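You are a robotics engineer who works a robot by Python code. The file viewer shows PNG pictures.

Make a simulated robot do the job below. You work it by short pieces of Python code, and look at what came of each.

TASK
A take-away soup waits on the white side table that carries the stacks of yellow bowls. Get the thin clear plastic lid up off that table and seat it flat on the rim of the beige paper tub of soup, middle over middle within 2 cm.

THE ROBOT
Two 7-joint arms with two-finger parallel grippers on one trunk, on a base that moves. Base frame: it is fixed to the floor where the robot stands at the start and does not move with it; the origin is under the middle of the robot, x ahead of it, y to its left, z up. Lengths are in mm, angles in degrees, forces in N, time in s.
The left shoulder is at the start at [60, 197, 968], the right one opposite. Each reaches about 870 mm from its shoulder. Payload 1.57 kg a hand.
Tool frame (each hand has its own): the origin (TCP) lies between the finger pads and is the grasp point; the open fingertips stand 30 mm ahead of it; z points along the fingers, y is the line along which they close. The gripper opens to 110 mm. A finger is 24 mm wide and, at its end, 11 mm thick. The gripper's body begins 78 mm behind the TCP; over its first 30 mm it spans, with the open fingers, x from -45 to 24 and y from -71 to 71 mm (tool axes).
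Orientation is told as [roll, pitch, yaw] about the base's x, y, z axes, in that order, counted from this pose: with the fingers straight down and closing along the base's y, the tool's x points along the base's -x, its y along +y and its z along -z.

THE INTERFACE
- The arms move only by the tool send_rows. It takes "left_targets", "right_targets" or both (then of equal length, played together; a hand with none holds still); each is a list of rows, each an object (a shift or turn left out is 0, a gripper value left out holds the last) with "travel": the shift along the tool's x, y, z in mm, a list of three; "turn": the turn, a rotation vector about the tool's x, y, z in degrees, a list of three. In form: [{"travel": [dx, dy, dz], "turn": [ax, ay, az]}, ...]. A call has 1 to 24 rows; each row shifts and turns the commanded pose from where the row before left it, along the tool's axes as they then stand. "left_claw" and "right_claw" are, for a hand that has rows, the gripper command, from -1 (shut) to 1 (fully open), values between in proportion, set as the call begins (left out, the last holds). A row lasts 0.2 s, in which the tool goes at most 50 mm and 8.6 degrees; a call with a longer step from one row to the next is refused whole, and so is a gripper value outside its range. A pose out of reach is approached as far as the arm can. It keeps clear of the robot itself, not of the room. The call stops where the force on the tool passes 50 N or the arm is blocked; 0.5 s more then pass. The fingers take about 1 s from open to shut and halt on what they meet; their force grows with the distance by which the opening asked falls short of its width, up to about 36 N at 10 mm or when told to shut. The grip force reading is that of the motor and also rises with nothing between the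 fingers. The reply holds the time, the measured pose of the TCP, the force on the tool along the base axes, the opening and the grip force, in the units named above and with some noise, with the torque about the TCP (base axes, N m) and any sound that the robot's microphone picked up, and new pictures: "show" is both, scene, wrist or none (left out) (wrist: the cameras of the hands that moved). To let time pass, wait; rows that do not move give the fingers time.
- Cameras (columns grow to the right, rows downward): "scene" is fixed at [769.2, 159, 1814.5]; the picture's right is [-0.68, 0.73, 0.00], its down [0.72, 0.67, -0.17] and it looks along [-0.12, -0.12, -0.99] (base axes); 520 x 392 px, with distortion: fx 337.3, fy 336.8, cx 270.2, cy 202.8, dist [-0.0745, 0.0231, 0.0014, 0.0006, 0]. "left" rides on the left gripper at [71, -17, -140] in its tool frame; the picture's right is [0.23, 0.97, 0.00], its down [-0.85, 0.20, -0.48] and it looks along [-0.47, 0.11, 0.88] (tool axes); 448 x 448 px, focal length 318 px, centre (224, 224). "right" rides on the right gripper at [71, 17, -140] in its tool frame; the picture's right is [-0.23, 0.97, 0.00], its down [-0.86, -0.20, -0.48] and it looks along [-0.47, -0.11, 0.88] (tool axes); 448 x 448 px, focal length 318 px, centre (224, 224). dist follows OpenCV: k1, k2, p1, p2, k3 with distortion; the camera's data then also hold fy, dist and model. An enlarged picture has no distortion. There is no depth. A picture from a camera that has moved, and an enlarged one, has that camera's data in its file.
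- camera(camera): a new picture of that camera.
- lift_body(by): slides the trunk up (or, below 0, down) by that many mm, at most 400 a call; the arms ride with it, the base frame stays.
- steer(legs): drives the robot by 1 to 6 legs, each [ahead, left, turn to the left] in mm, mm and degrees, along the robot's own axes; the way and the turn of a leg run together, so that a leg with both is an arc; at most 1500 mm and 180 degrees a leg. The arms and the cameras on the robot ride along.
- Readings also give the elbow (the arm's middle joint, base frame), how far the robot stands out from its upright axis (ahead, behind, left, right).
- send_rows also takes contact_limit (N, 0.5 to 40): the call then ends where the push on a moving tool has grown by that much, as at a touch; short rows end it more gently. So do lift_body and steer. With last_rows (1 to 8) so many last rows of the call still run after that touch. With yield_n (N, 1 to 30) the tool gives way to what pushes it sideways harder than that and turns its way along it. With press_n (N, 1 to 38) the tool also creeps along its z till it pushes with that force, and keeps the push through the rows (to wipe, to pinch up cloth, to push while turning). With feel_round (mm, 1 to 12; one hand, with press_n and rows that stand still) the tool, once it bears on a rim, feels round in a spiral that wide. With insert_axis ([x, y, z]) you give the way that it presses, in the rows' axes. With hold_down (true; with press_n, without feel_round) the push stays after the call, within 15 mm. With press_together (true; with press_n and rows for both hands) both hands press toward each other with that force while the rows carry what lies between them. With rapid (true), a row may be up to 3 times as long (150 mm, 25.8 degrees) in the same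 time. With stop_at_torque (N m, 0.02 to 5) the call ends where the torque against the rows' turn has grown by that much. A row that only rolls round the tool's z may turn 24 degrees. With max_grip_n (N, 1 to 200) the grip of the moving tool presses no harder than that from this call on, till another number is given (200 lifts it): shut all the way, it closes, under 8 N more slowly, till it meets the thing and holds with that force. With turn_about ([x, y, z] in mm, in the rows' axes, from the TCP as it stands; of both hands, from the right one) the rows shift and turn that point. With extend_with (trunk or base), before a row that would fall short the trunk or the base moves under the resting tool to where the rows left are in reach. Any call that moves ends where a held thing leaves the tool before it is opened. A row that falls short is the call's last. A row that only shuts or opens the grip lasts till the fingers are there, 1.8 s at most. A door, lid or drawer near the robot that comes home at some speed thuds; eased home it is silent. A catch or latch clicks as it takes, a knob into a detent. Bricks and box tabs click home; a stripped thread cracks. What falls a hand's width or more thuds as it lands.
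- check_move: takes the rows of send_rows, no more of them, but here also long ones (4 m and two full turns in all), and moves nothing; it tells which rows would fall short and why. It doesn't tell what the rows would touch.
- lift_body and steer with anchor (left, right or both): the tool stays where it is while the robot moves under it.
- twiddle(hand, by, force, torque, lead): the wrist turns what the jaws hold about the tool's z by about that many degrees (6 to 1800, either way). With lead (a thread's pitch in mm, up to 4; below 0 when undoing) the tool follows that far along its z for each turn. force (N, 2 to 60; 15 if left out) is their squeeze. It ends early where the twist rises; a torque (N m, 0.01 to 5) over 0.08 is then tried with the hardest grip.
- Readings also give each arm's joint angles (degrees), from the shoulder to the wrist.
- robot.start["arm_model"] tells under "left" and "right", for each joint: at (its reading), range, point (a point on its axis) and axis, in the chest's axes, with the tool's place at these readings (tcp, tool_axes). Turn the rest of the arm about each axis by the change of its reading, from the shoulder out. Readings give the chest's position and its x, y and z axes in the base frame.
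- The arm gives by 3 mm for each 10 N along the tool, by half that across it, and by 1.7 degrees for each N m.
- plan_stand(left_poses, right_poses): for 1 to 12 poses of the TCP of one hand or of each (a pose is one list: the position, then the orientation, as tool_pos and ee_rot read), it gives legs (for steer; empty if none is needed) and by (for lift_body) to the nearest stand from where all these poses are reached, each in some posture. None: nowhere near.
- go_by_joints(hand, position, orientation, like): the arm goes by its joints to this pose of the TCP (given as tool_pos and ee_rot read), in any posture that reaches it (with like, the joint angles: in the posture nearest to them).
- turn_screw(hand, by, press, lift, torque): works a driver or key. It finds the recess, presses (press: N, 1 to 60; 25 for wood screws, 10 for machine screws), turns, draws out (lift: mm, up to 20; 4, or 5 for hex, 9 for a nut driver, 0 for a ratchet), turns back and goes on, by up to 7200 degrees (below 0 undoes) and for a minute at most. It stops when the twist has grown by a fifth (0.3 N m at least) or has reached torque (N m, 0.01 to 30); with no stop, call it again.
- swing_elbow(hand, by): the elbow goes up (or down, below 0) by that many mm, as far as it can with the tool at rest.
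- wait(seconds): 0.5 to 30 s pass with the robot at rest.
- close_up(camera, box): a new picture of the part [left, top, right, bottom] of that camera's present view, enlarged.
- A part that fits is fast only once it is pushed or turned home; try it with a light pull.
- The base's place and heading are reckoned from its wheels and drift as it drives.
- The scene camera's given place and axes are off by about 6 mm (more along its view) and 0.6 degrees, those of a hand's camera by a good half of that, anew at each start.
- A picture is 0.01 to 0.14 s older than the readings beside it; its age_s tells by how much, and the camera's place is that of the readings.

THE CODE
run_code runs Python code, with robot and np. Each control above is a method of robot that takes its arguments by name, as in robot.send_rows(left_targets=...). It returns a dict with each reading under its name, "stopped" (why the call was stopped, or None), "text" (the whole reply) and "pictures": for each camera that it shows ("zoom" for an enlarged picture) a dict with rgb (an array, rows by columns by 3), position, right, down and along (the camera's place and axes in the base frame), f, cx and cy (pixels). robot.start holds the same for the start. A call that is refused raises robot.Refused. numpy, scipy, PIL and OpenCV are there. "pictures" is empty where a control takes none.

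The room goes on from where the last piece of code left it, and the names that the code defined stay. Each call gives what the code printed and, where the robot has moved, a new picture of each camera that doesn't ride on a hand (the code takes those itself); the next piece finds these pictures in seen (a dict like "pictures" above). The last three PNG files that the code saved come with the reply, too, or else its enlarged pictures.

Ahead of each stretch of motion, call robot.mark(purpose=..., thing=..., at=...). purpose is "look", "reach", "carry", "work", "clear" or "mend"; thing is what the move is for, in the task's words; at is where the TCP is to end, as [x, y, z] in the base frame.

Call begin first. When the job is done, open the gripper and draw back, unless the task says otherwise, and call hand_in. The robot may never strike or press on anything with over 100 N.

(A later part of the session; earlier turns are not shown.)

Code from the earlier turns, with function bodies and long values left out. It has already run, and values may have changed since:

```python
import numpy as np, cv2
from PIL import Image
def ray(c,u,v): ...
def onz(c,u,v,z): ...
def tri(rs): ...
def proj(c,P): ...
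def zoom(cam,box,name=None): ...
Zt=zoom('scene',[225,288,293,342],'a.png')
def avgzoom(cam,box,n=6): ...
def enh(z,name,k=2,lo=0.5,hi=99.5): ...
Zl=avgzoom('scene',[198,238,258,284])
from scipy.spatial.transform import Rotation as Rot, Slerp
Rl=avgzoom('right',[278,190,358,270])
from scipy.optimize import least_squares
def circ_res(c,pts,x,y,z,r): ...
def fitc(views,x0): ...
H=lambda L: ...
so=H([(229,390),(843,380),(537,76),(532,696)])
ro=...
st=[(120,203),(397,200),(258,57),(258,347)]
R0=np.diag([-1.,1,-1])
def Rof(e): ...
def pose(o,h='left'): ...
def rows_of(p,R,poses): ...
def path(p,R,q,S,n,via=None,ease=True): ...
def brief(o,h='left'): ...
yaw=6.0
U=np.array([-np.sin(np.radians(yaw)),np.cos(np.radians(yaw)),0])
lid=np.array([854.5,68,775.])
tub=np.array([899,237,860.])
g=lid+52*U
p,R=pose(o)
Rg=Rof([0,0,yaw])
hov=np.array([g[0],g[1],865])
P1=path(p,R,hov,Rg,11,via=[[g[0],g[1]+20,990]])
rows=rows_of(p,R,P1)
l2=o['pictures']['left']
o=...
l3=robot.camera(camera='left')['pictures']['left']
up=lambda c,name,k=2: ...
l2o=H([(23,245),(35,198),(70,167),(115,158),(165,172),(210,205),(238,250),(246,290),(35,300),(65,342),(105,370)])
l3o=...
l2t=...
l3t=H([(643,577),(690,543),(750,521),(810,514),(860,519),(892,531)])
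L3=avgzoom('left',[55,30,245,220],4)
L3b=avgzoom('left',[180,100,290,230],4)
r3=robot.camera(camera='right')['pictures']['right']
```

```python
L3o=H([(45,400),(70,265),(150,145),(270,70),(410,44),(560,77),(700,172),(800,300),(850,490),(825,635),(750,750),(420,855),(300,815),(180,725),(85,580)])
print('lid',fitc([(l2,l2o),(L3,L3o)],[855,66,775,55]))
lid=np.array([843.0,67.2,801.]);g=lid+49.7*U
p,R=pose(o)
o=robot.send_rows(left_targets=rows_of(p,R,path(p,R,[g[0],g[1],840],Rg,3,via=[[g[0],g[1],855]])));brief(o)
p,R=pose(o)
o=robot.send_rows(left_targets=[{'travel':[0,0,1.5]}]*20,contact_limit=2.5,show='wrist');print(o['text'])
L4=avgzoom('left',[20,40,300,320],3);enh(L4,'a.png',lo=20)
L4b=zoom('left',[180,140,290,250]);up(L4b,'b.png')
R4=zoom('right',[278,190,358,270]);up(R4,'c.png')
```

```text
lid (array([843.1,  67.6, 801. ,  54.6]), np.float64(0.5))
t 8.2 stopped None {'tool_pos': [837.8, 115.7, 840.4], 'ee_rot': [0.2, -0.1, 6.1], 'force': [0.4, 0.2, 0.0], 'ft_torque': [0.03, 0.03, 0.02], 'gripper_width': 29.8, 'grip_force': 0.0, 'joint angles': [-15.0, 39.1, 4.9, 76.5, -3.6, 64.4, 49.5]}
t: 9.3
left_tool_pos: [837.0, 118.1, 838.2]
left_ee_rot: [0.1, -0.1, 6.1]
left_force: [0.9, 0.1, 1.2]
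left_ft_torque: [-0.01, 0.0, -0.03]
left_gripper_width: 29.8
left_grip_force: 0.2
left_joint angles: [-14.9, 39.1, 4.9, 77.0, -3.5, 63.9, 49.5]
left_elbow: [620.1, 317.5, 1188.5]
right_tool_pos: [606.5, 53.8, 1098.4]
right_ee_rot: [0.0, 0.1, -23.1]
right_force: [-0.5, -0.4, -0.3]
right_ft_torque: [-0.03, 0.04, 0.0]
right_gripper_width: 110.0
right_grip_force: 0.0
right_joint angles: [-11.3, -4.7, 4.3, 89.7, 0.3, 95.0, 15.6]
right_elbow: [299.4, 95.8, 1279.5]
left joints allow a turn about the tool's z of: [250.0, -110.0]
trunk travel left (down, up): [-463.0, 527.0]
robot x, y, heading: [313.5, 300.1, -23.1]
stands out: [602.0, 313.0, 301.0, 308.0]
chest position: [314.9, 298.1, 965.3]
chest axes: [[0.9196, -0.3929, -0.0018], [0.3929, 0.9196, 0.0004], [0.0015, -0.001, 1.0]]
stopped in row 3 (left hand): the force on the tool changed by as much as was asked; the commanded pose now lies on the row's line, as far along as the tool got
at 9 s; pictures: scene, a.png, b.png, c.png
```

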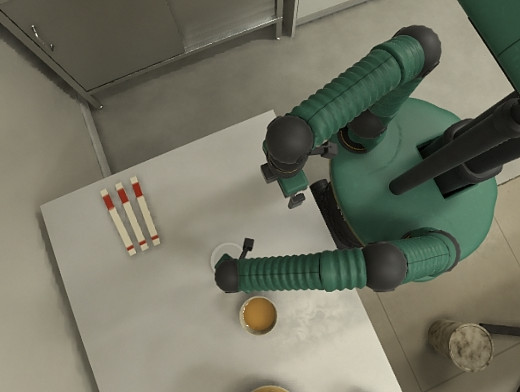

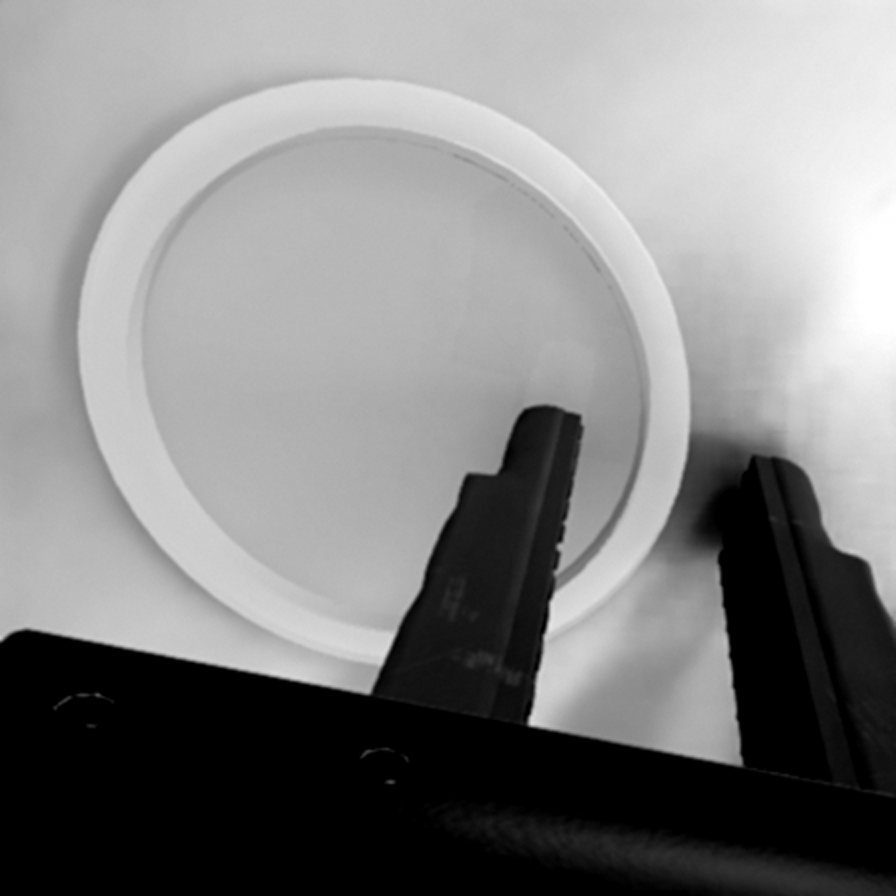

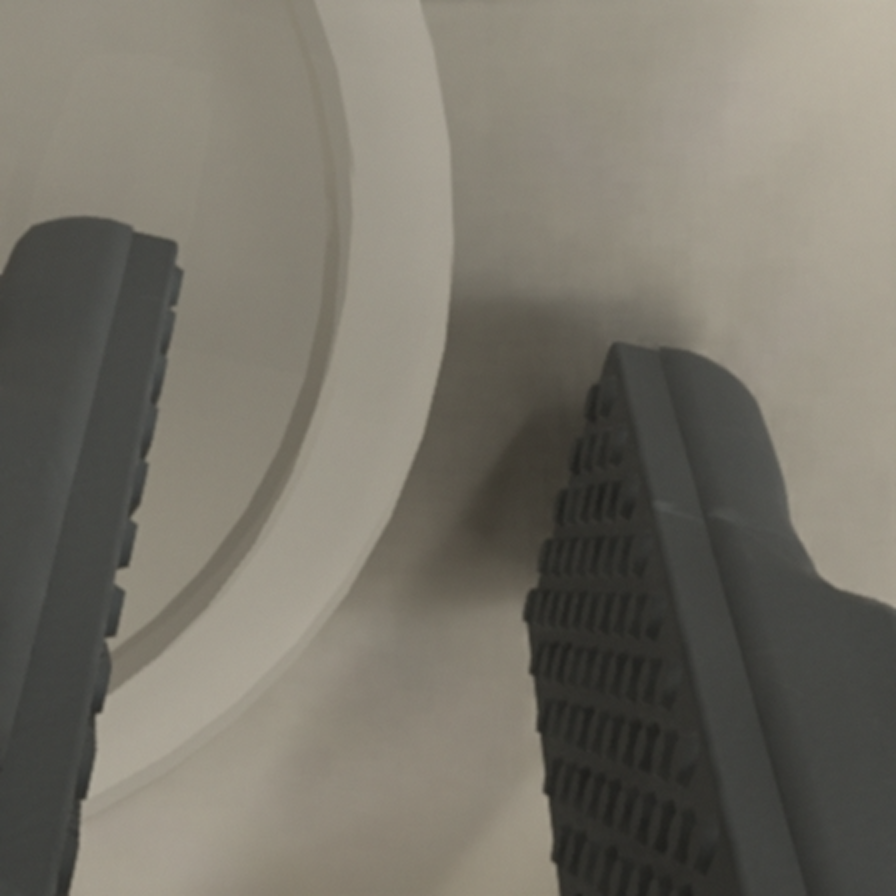

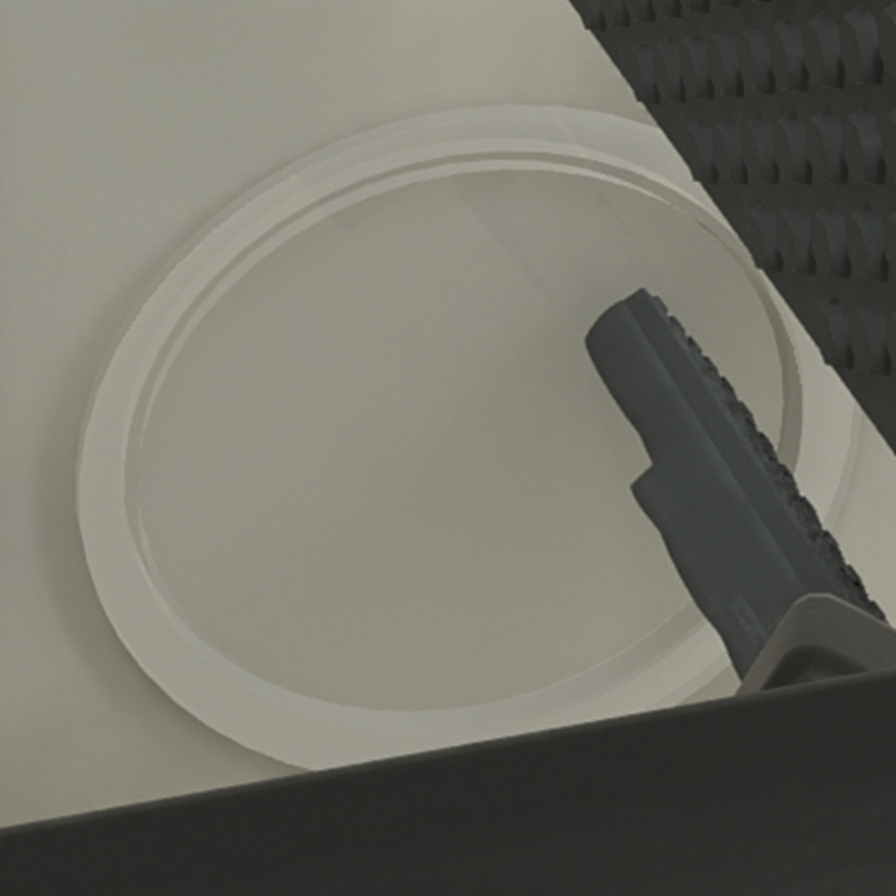

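```python
L4o=H([(78,335),(98,230),(155,152),(250,95),(355,78),(470,100),(580,165),(660,272),(690,415),(672,510),(610,595),(365,662),(270,630),(170,555),(102,450)])
print('lid',fitc([(l2,l2o),(L3,L3o),(L4,L4o)],[855,66,775,55]))
print('lid',fitc([(L3,L3o),(L4,L4o)],[855,66,775,55]))
p,R=pose(o)
tip=onz(L4,582/2,415/2,p[2]-30);print('tip corner',tip,R.T@(tip-p))
print('mirror image',tri([ray(L4,593/2,345/2),(tip,np.array([0,0,1.]))]))
print('tip by two cams',tri([ray(L4,582/2,415/2),ray(R4,643/2,289/2)]))
```

```text
lid (array([843. ,  67.3, 800. ,  54.7]), np.float64(0.58))
lid (array([846.4,  66.1, 790.3,  57.4]), np.float64(0.33))
tip corner [828.38406644  99.96745502 808.2       ] [ 10.54633158 -17.16661506  29.95172309]
mirror image (array([828.40639086,  99.78544692, 763.29873477]), [np.float64(0.1833721056597695), np.float64(0.18337210565983256)])
tip by two cams (array([838.02089987, 103.20935846, 781.18551511]), [np.float64(2.0451295449111937), np.float64(2.0451295449111666)])
at 9 s; pictures: none, as the robot has not moved
```

```python
lid=np.array([846.,66.4,791.]);g=lid+52.3*U
p,R=pose(o)
PP=path(p,R,[g[0],g[1],823],Rg,4,ease=False)+[(np.array([g[0],g[1],823-1.0*i]),Rg) for i in range(1,19)]
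o=robot.send_rows(left_targets=rows_of(p,R,PP),contact_limit=4.5);brief(o)
L5=avgzoom('left',[0,40,300,340],3);enh(L5,'a.png',lo=25)
L5b=zoom('left',[180,140,290,250]);up(L5b,'b.png')
R5=zoom('right',[278,190,358,270]);up(R5,'c.png')
```

```text
t 10.3 stopped stopped in row 2 (left hand): the force on the tool changed by as much as was asked; the commanded pose now lies on the row's line, as far along as the tool got {'tool_pos': [837.4, 117.7, 838.1], 'ee_rot': [0.1, -0.1, 6.1], 'force': [0.1, 0.4, 1.3], 'ft_torque': [-0.05, 0.02, 0.02], 'gripper_width': 29.8, 'grip_force': 0.2, 'joint angles': [-14.9, 39.3, 4.9, 76.8, -3.5, 64.0, 49.5]}
at 10 s; pictures: scene, a.png, b.png, c.png
```

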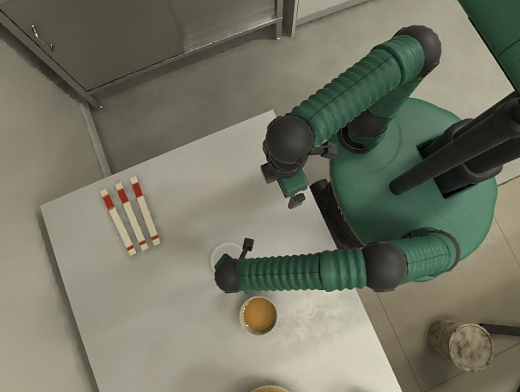

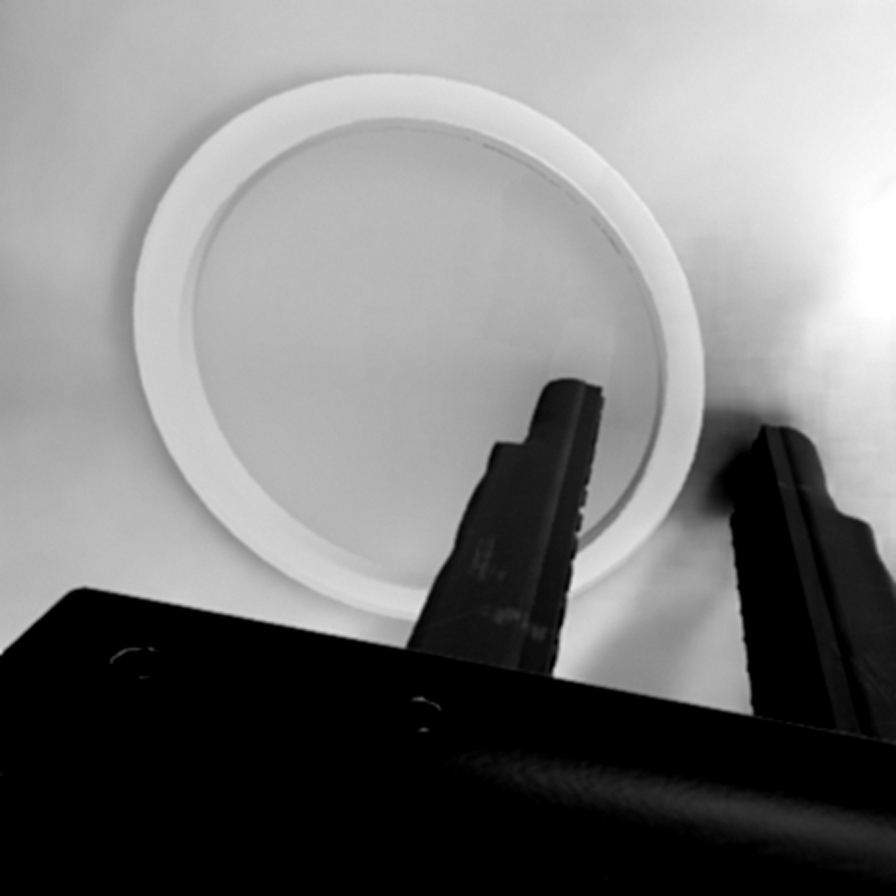

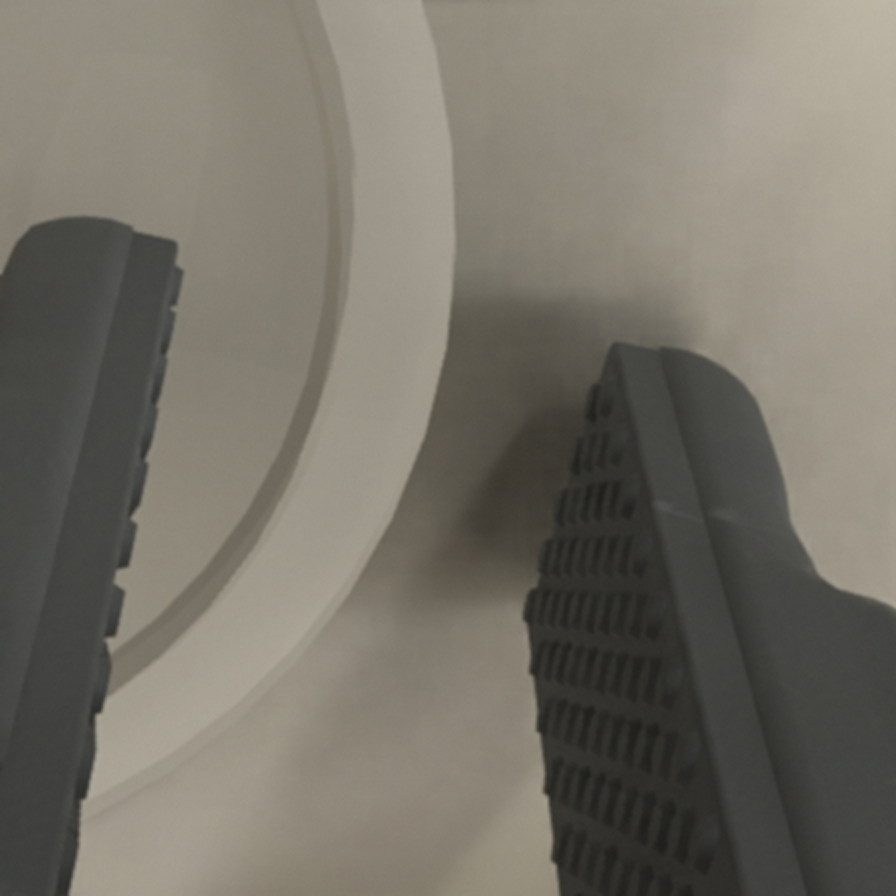

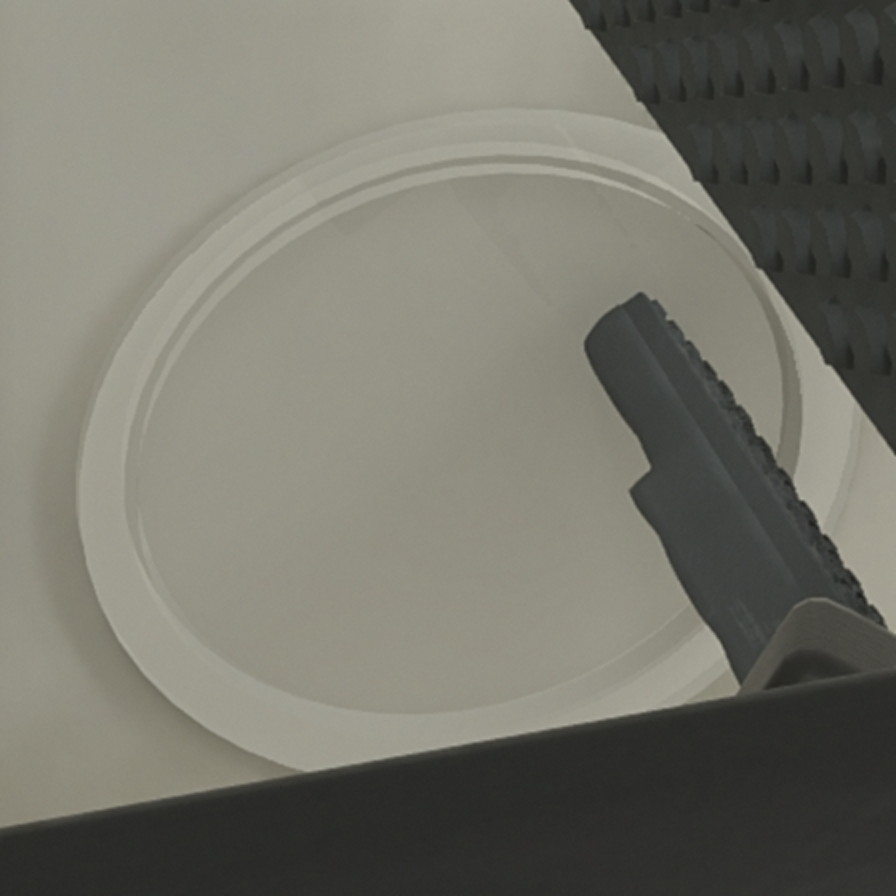

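```python
p,R=pose(o)
def totool(c,p,R):
    d=dict(c);d['position']=R.T@(np.array(c['position'])-p)
    for k in('right','down','along'): d[k]=R.T@np.array(c[k])
    return d
cb=totool(L5b,p,R);print(cb['position'],cb['along'])
print('30 open',onz(cb,178/2,242/2,30),onz(cb,613/2,343/2,30),onz(cb,526/2,595/2,30))
c2=totool(l2,np.array([828.7,221.2,979.6]),Rof([-.1,.1,-10.3]))
print('110 open',onz(c2,262/2,308/2,30),onz(c2,641/2,395/2,30),onz(c2,614/2,455/2,30))
L5o=H([(133,310),(152,215),(205,142),(295,88),(393,73),(500,94),(600,154),(676,255),(705,385),(688,476),(630,555),(400,617),(310,588),(218,518),(155,420)])
for zz in (798,802,806,810,814):
    a=least_squares(lambda q:circ_res(L4,L4o,q[0],q[1],zz,q[2]),[855,66,55]).x
    b=least_squares(lambda q:circ_res(Zl,so,q[0],q[1],zz,q[2]),[855,66,55]).x
    c=least_squares(lambda q:circ_res(Rl,ro,q[0],q[1],zz,q[2]),[855,66,55]).x
    d=least_squares(lambda q:circ_res(L3,L3o,q[0],q[1],zz,q[2]),[855,66,55]).x
    e=least_squares(lambda q:circ_res(l2,l2o,q[0],q[1],zz,q[2]),[855,66,55]).x
    print(zz,'L4',a.round(1),'L3',d.round(1),'l2',e.round(1),'scene',b.round(1),'right',c.round(1))
A=avgzoom('left',[190,130,265,205],5);enh(A,'a.png',lo=15)
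B=avgzoom('left',[60,170,150,260],5);enh(B,'b.png',lo=22)
C=avgzoom('right',[278,190,353,265],8);enh(C,'c.png',lo=30)
```

```text
[  69.39589903  -18.05994095 -139.55306421] [-0.46450212  0.1066556   0.87909954]
30 open [ 10.38479763 -17.1631234   30.        ] [10.0307338 13.6501676 30.       ] [-10.21844326  12.75615326  30.        ]
110 open [  9.93456421 -53.31249757  30.        ] [ 8.86108733 56.26509321 30.        ] [-11.81022269  55.55431333  30.        ]
798 L4 [843.1  67.1  55.2] L3 [844.2  67.2  55.2] l2 [843.8  66.   55.4] scene [852.7  68.3  54.1] right [838.8  71.   54. ]
802 L4 [841.5  67.7  54. ] L3 [843.   67.8  54.2] l2 [842.7  67.9  54.7] scene [852.4  68.6  53.9] right [836.2  71.3  53.5]
806 L4 [839.8  68.3  52.7] L3 [841.8  68.3  53.1] l2 [841.6  69.8  54. ] scene [852.   69.   53.7] right [833.6  71.5  53. ]
810 L4 [838.2  68.8  51.5] L3 [840.6  68.8  52.1] l2 [840.6  71.7  53.3] scene [851.7  69.3  53.5] right [830.9  71.8  52.5]
814 L4 [836.6  69.4  50.3] L3 [839.4  69.4  51. ] l2 [839.5  73.6  52.6] scene [851.4  69.7  53.3] right [828.3  72.1  52.1]
at 10 s; pictures: a.png, b.png, c.png
```

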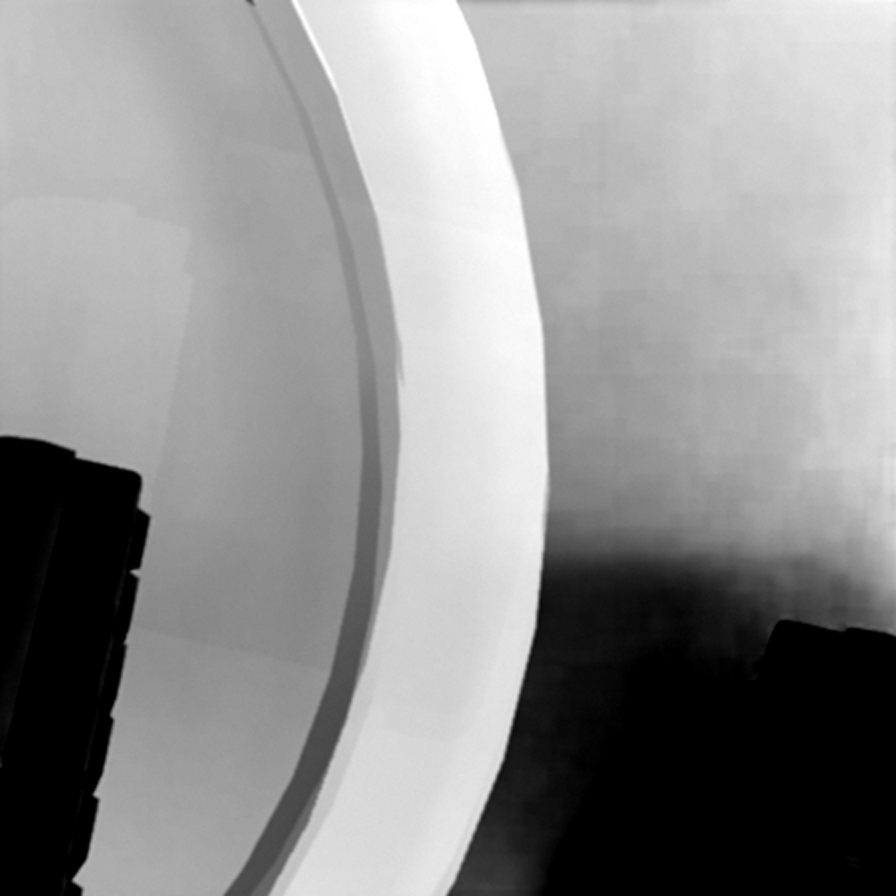

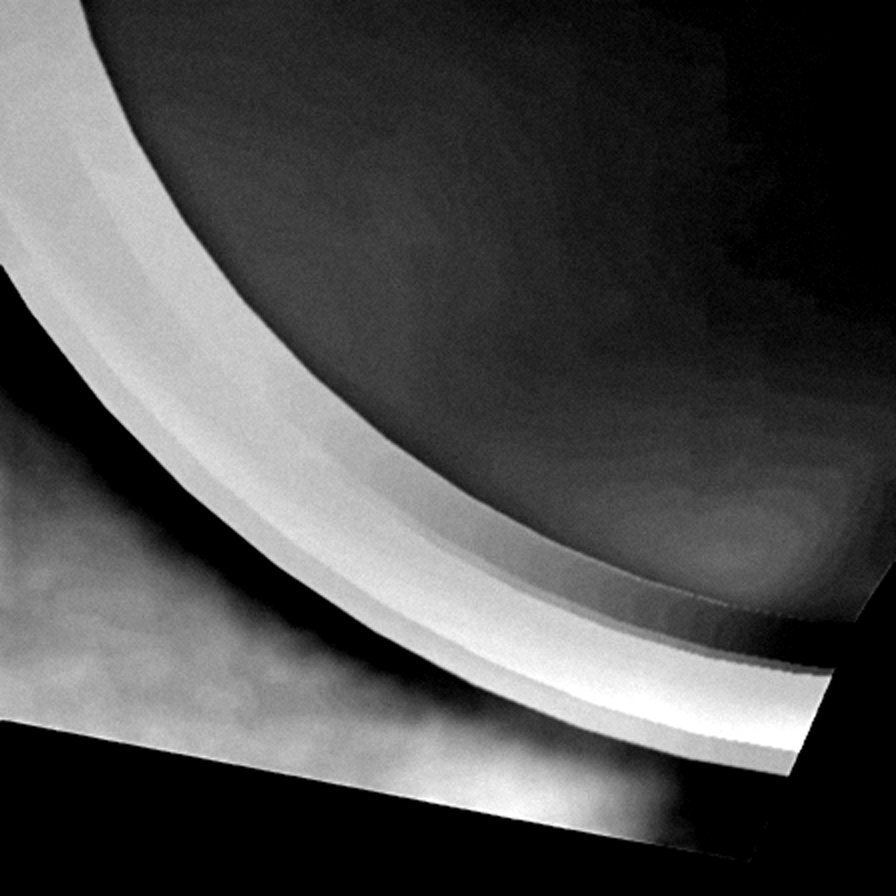

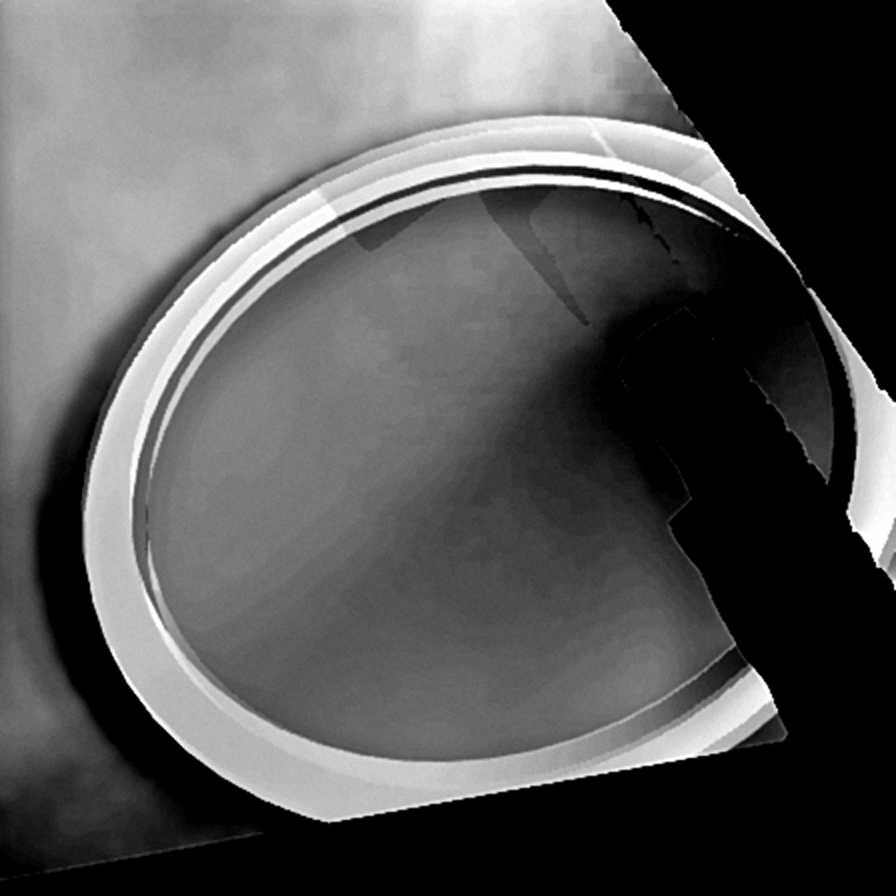

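```python
from scipy.ndimage import map_coordinates
def unwrap(c,cx,cy,z,r0=40,r1=58,k=24):
    th_=np.radians(np.arange(0,360,0.4));rr=np.arange(r1,r0,-1/k)
    TT,RR=np.meshgrid(th_,rr)
    P=np.stack([cx+RR*np.cos(TT),cy+RR*np.sin(TT),np.full(TT.shape,z)],-1).reshape(-1,3)
    uv=proj(c,P)-0.5
    im=map_coordinates(c['avg'].mean(2),[uv[:,1],uv[:,0]],order=3).reshape(TT.shape)
    m=np.median(im);im=np.clip((im-m*0.8)/(m*0.35),0,1)*255
    im=np.repeat(im[...,None],3,2).astype('uint8').copy()
    for r_ in range(r0+2,r1,2): 
        y=int((r1-r_)*k);cv2.putText(im,str(r_),(0,y+4),0,0.4,(255,0,0));im[y,20::12]=(255,0,0)
    return im
C2=avgzoom('right',[280,190,360,270],8)
u1=unwrap(C2,836.8,71.3,802);u2=unwrap(L4,841.5,67.7,802)
Image.fromarray(np.vstack([u1,u2])).save('a.png')
print(C2['position'],L4['position'])
```

```text
[ 545.9   99.2 1236.5] [769.7  92.4 977.5]
at 10 s; pictures: a.png
```

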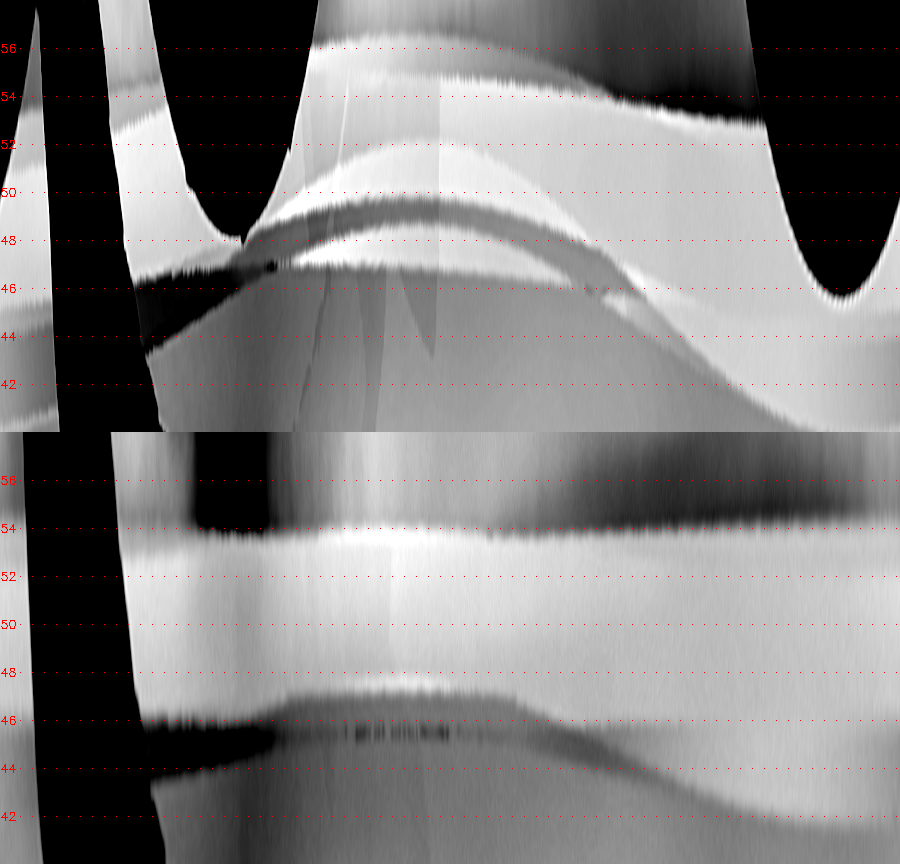

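```python
al_=np.array([-0.466,0.109,0.878]);al_/=np.linalg.norm(al_)
ri_=np.array([0.109,0.466,0]);ri_/=np.linalg.norm(ri_)
def nom(c):
    d=dict(c);d.update(position=np.array([71.,-17,-140]),along=al_,right=ri_,down=np.cross(al_,ri_));return d
cb=nom(L5b);t1,t2,t3=onz(cb,178/2,242/2,30),onz(cb,613/2,343/2,30),onz(cb,526/2,595/2,30)
print(t1,t2,t3)
q=least_squares(lambda q:circ_res(nom(L5),L5o,q[0],q[1],30,q[2]),[0,-50,55]).x;print('lid in tool',q)
dx=(q[0]-(t2[0]+t3[0])/2)*1.017;dy=(q[1]-((t1[1]+t2[1])/2+(t3[1]-t2[1])/2))*1.017;print(dx,dy)
p,R=pose(o);g=p+R@np.array([dx,dy,0]);print(g)
robot.mark(purpose='reach',thing='thin clear plastic lid',at=[float(g[0]),float(g[1]),834.])
W=np.array([[0,0,0],[0,0,-8],[.25*dx,.25*dy,-13],[.62*dx,.62*dy,-13],[.9*dx,.9*dy,-9],[dx,dy,-5]])
o=robot.send_rows(left_targets=[{'travel':w.tolist()} for w in np.diff(W,axis=0)],left_claw=1);brief(o)
L6=avgzoom('left',[100,70,350,320],4);enh(L6,'a.png',lo=30)
L6a=avgzoom('left',[90,130,165,205],3);up(L6a,'b.png')
L6b=avgzoom('left',[275,170,350,245],3);up(L6b,'c.png')
```

```text
[ 11.45002254 -15.72093084  30.        ] [11.15697186 15.2041443  30.        ] [-9.18583621 14.36387117 30.        ]
lid in tool [  4.13869955 -48.11190295  52.31800081]
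3.206734964126655 -48.239740464417416
[839.33771613  69.39272412 838.01020914]
t 11.6 stopped None {'tool_pos': [839.4, 66.5, 840.8], 'ee_rot': [0.2, 0.0, 6.1], 'force': [0.0, -0.2, 0.5], 'ft_torque': [0.02, -0.01, 0.02], 'gripper_width': 109.8, 'grip_force': 0.0, 'joint angles': [-19.1, 46.4, 4.9, 63.3, -3.8, 70.5, 53.0]}
at 12 s; pictures: scene, a.png, b.png, c.png
```

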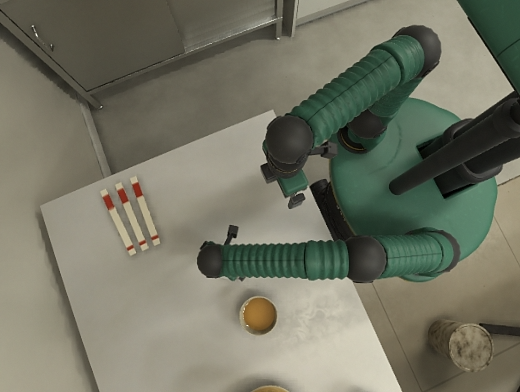

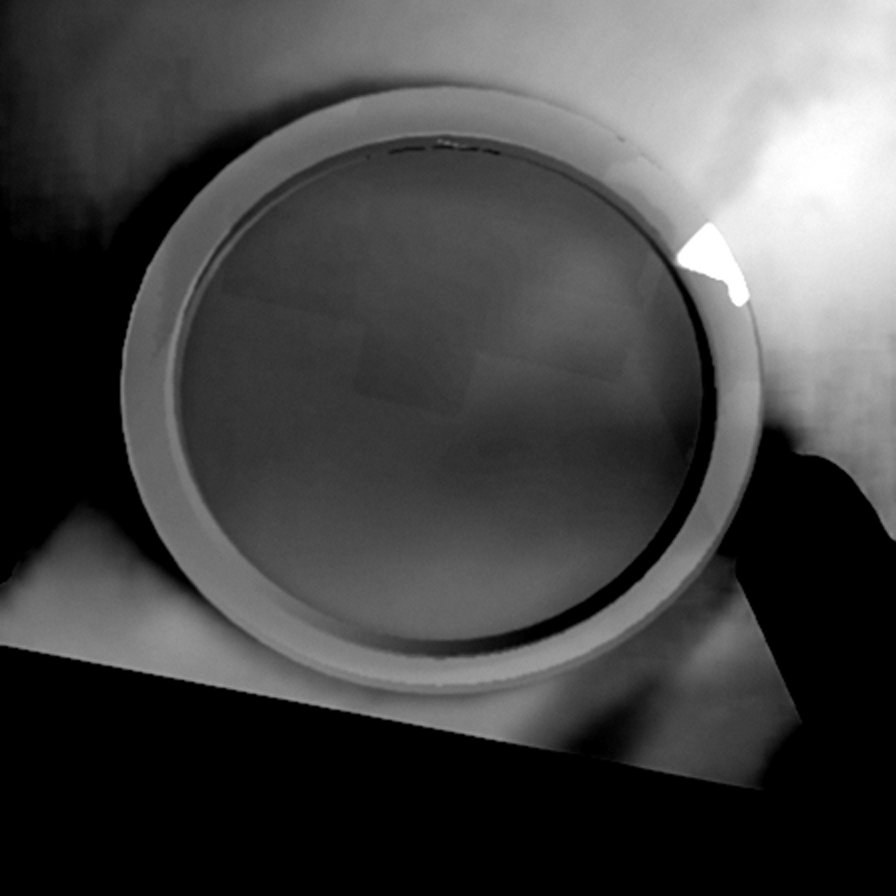

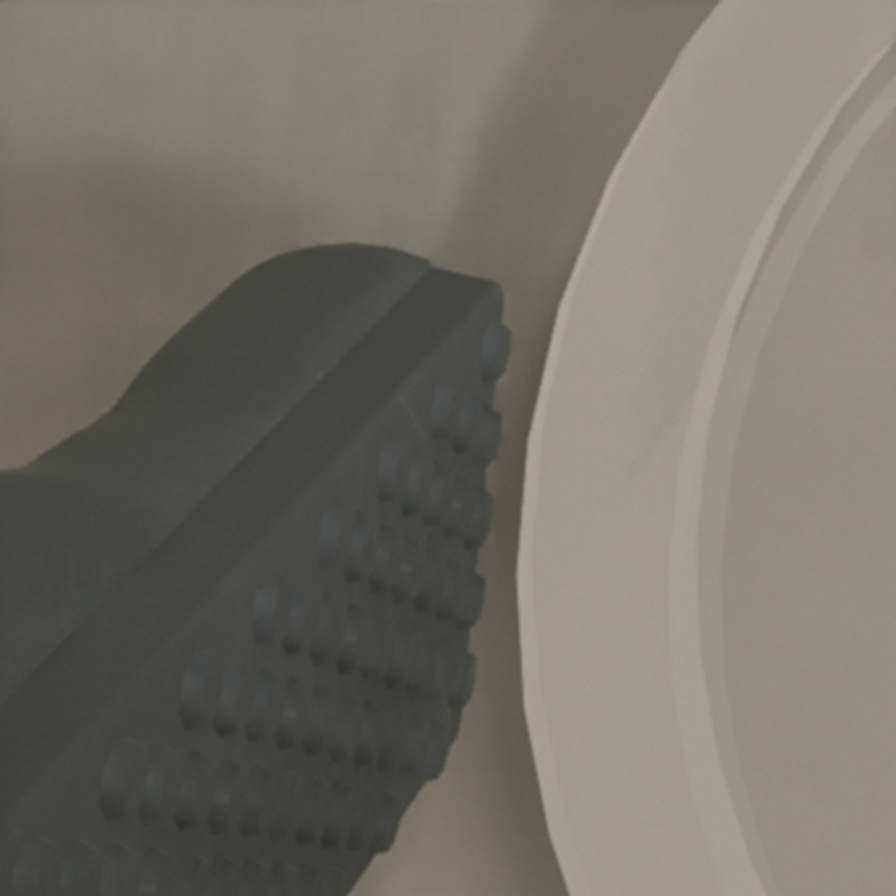

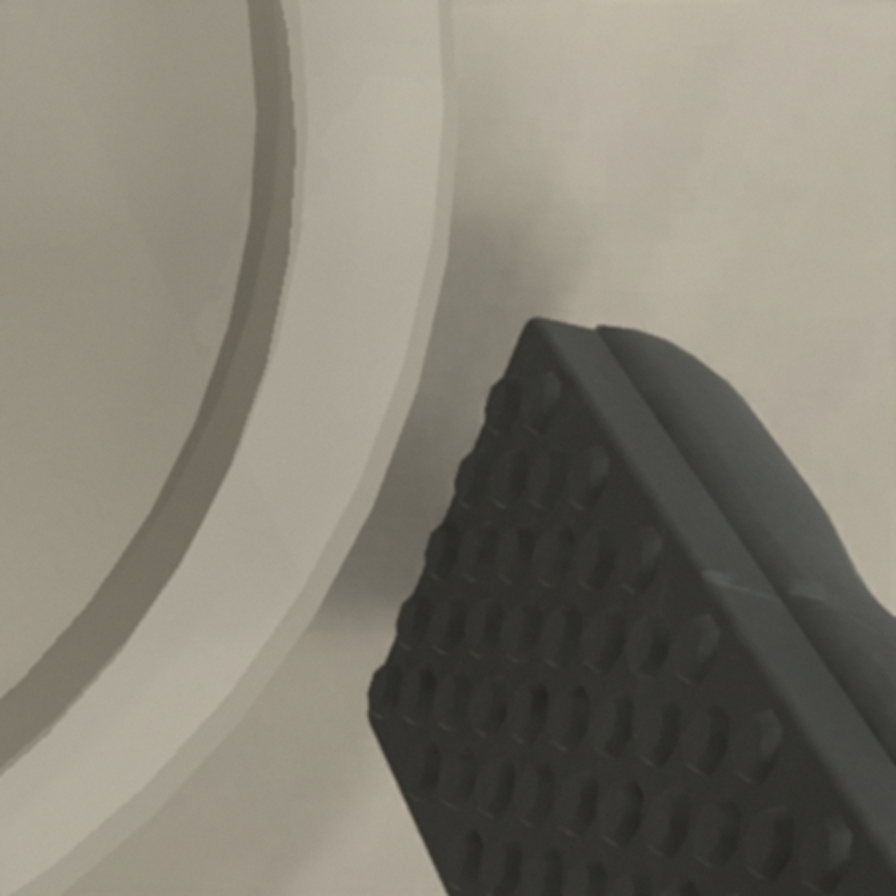

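```python
o=robot.send_rows(left_targets=[{'travel':[0,-0.1,1.2]}]*2+[{'travel':[0,0,1.2]}]*13,contact_limit=3);brief(o)
L7=avgzoom('left',[100,70,350,320],2);up(L7,'a.png')
L7a=avgzoom('left',[90,130,165,205],2);up(L7a,'b.png')
L7b=avgzoom('left',[275,170,350,245],2);up(L7b,'c.png')
```

```text
t 14.8 stopped stopped in row 13 (left hand): the force on the tool changed by as much as was asked; the commanded pose now lies on the row's line, as far along as the tool got {'tool_pos': [839.2, 68.0, 829.5], 'ee_rot': [0.1, -0.1, 6.1], 'force': [-0.2, 0.5, 1.4], 'ft_torque': [-0.06, -0.03, 0.01], 'gripper_width': 109.8, 'grip_force': 0.0, 'joint angles': [-19.1, 46.9, 4.8, 64.5, -3.8, 68.6, 53.0]}
at 15 s; pictures: scene, a.png, b.png, c.png
```

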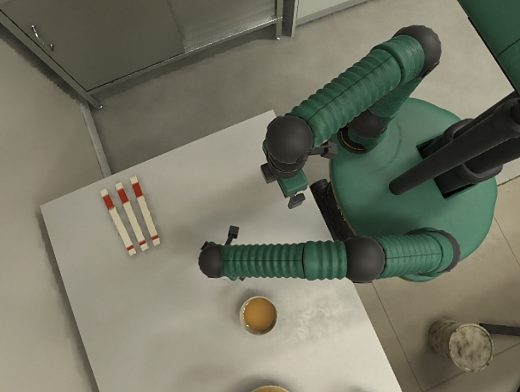

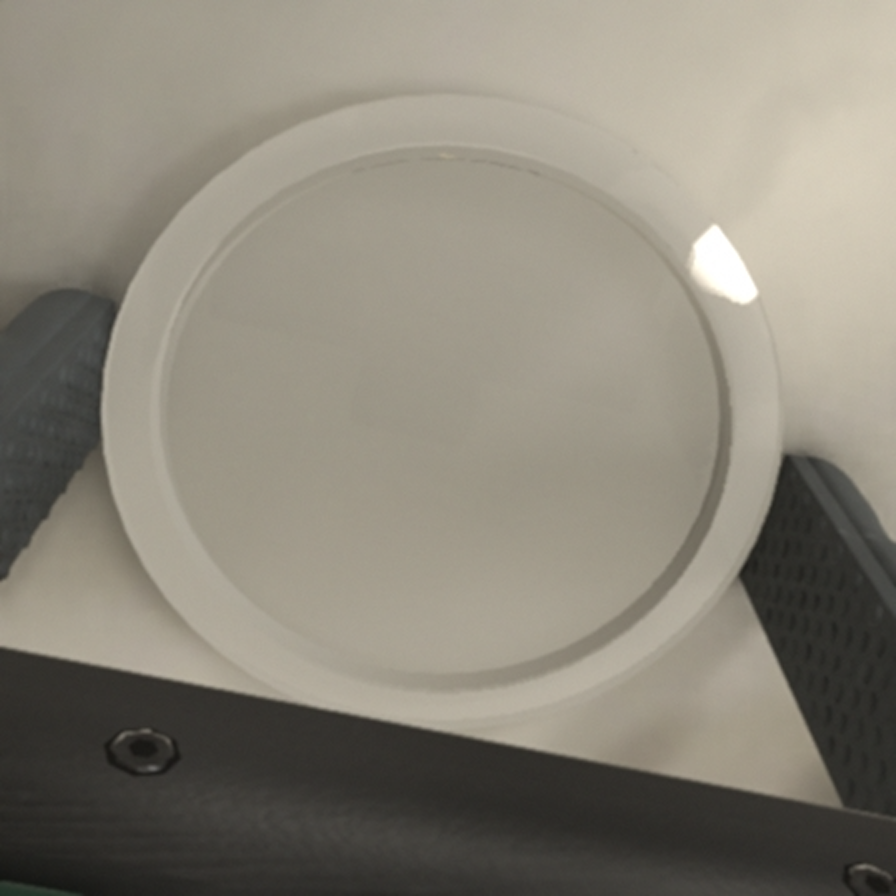

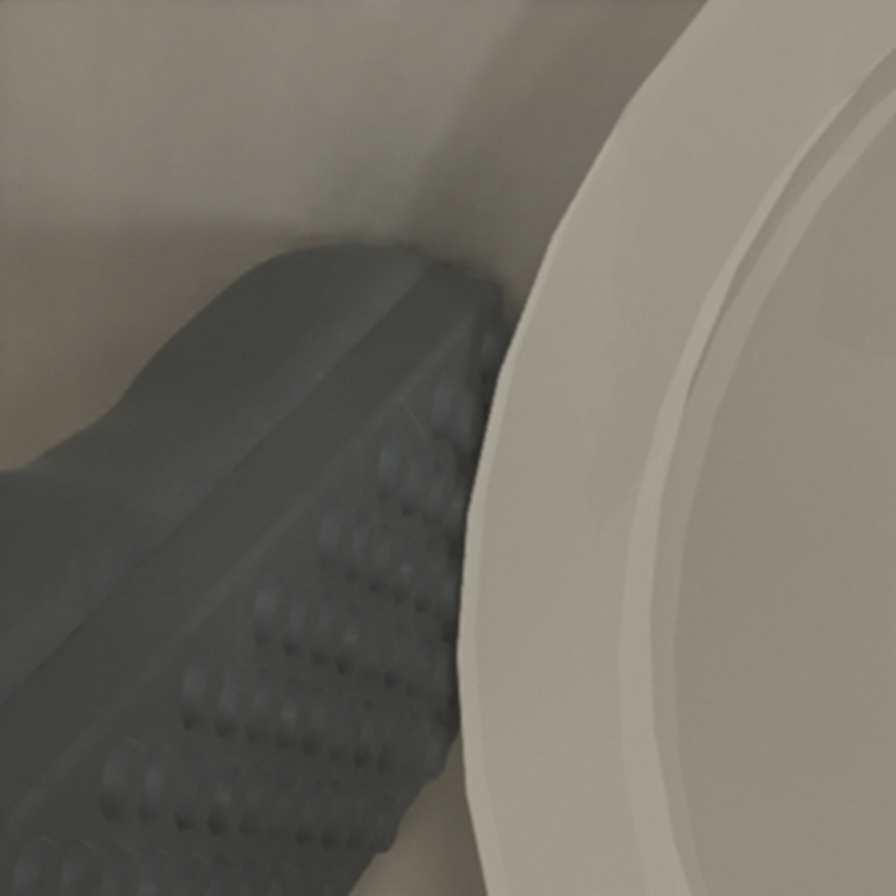

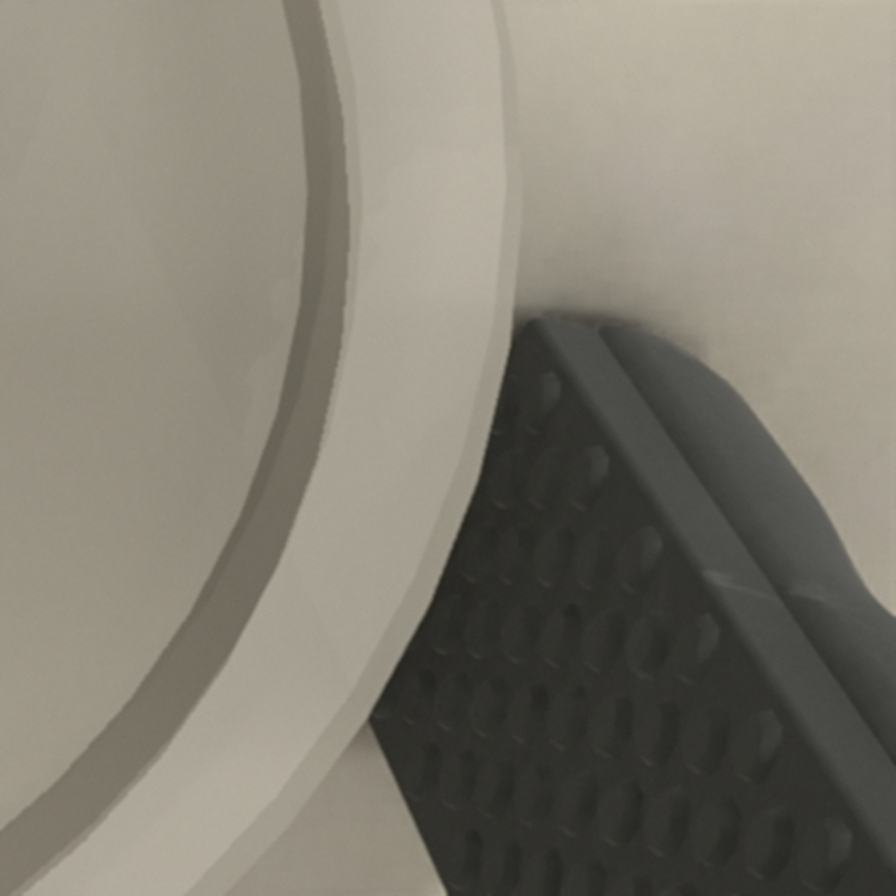

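```python
o=robot.send_rows(left_targets=[{'travel':[0,0,-1.3]}]+[{'travel':[0,0,0]}]*3,left_claw=-1,max_grip_n=8);brief(o)
L8=avgzoom('left',[100,70,350,320],2);up(L8,'a.png')
R8=zoom('right',[278,190,358,270]);up(R8,'b.png')
```

```text
t 15.6 stopped None {'tool_pos': [839.3, 67.2, 831.6], 'ee_rot': [0.2, 0.0, 6.1], 'force': [0.6, 0.1, 0.2], 'mean force': [0.04, 0.57, 0.02], 'ft_torque': [-0.01, 0.01, 0.0], 'gripper_width': 106.9, 'grip_force': 8.9, 'joint angles': [-19.2, 46.9, 4.8, 64.3, -3.8, 69.0, 53.1]}
at 16 s; pictures: scene, a.png, b.png
```

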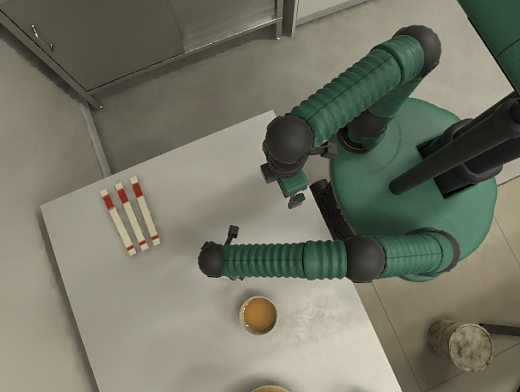

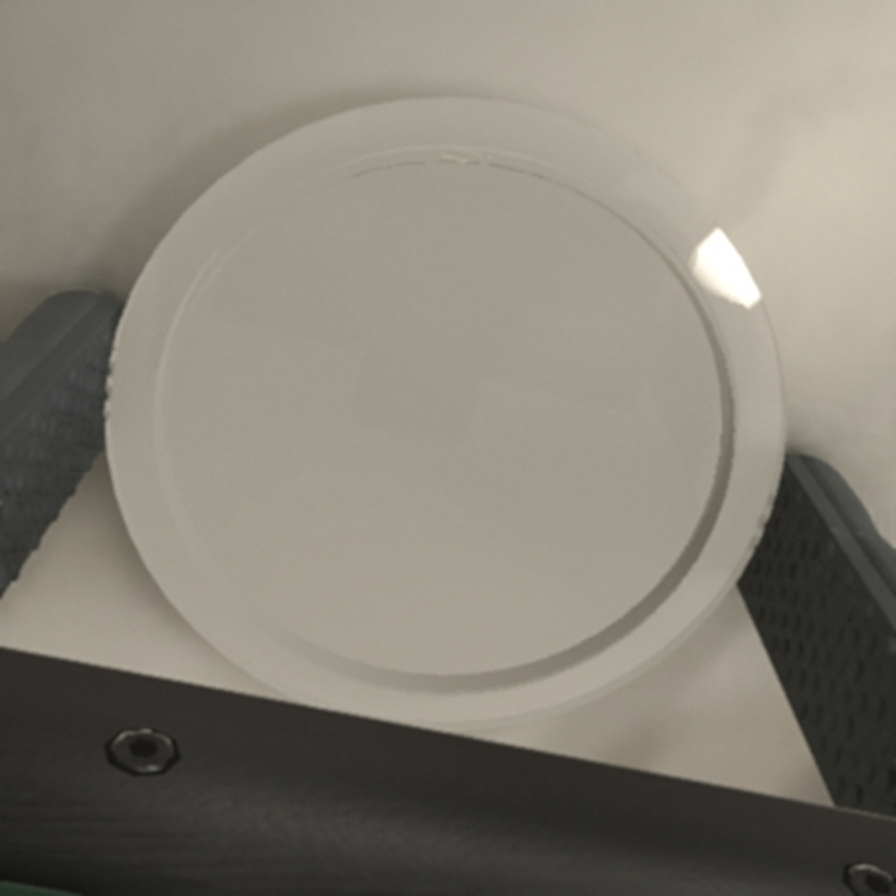

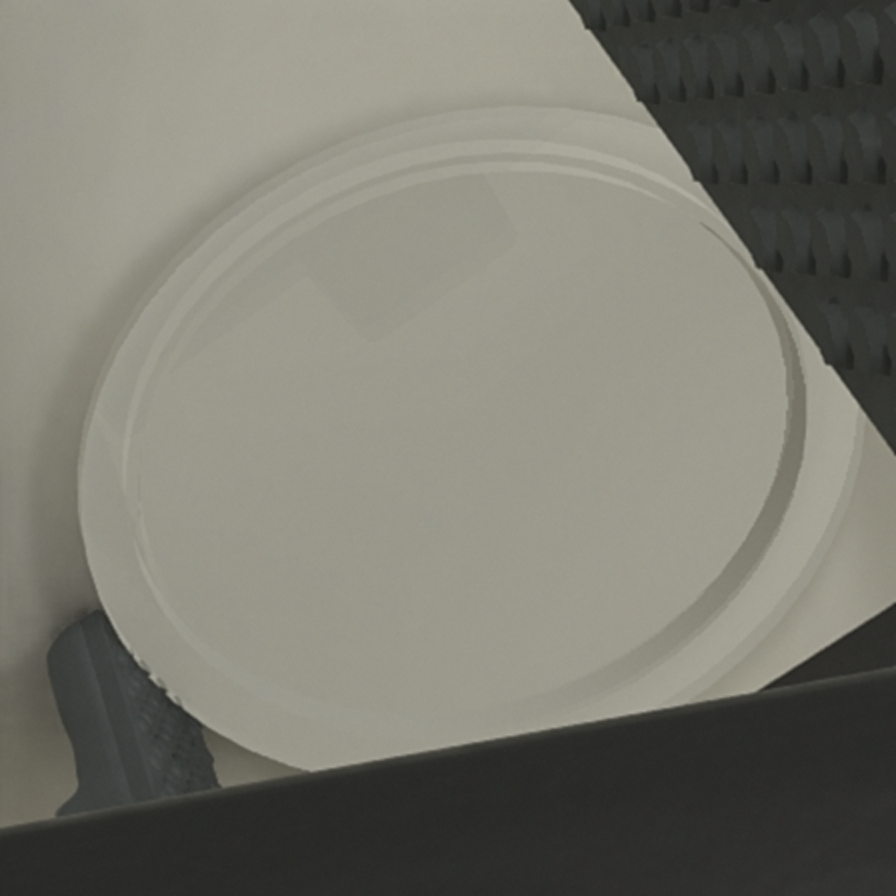

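```python
p,R=pose(o);tub=np.array([885.5,235,877.])
robot.mark(purpose='carry',thing='thin clear plastic lid',at=[885.5,235.,905.])
PP=path(p,R,[885.5,235,936],R,12,via=[[p[0],p[1],945],[842,76,965],[885,233,968]])
print(np.array([q for q,_ in PP]).round(0))
o=robot.send_rows(left_targets=rows_of(p,R,PP));brief(o)
L9=avgzoom('left',[100,40,350,290],4);up(L9,'a.png');enh(L9,'b.png',lo=15)
S9=zoom('scene',[200,250,330,370]);up(S9,'c.png')
```

```text
[[839.  67. 854.]
 [840.  69. 879.]
 [841.  73. 903.]
 [844.  83. 924.]
 [848.  99. 940.]
 [855. 122. 951.]
 [862. 150. 956.]
 [870. 179. 957.]
 [877. 204. 954.]
 [882. 223. 948.]
 [885. 232. 942.]
 [886. 235. 936.]]
t 19.2 stopped None {'tool_pos': [883.1, 234.3, 933.9], 'ee_rot': [0.2, 0.0, 6.1], 'force': [0.5, -0.7, -0.2], 'ft_torque': [0.0, 0.01, 0.02], 'gripper_width': 106.9, 'grip_force': 9.0, 'joint angles': [-2.4, 28.7, 2.3, 76.0, -1.1, 75.3, 33.9]}
at 19 s; pictures: scene, a.png, b.png, c.png
```

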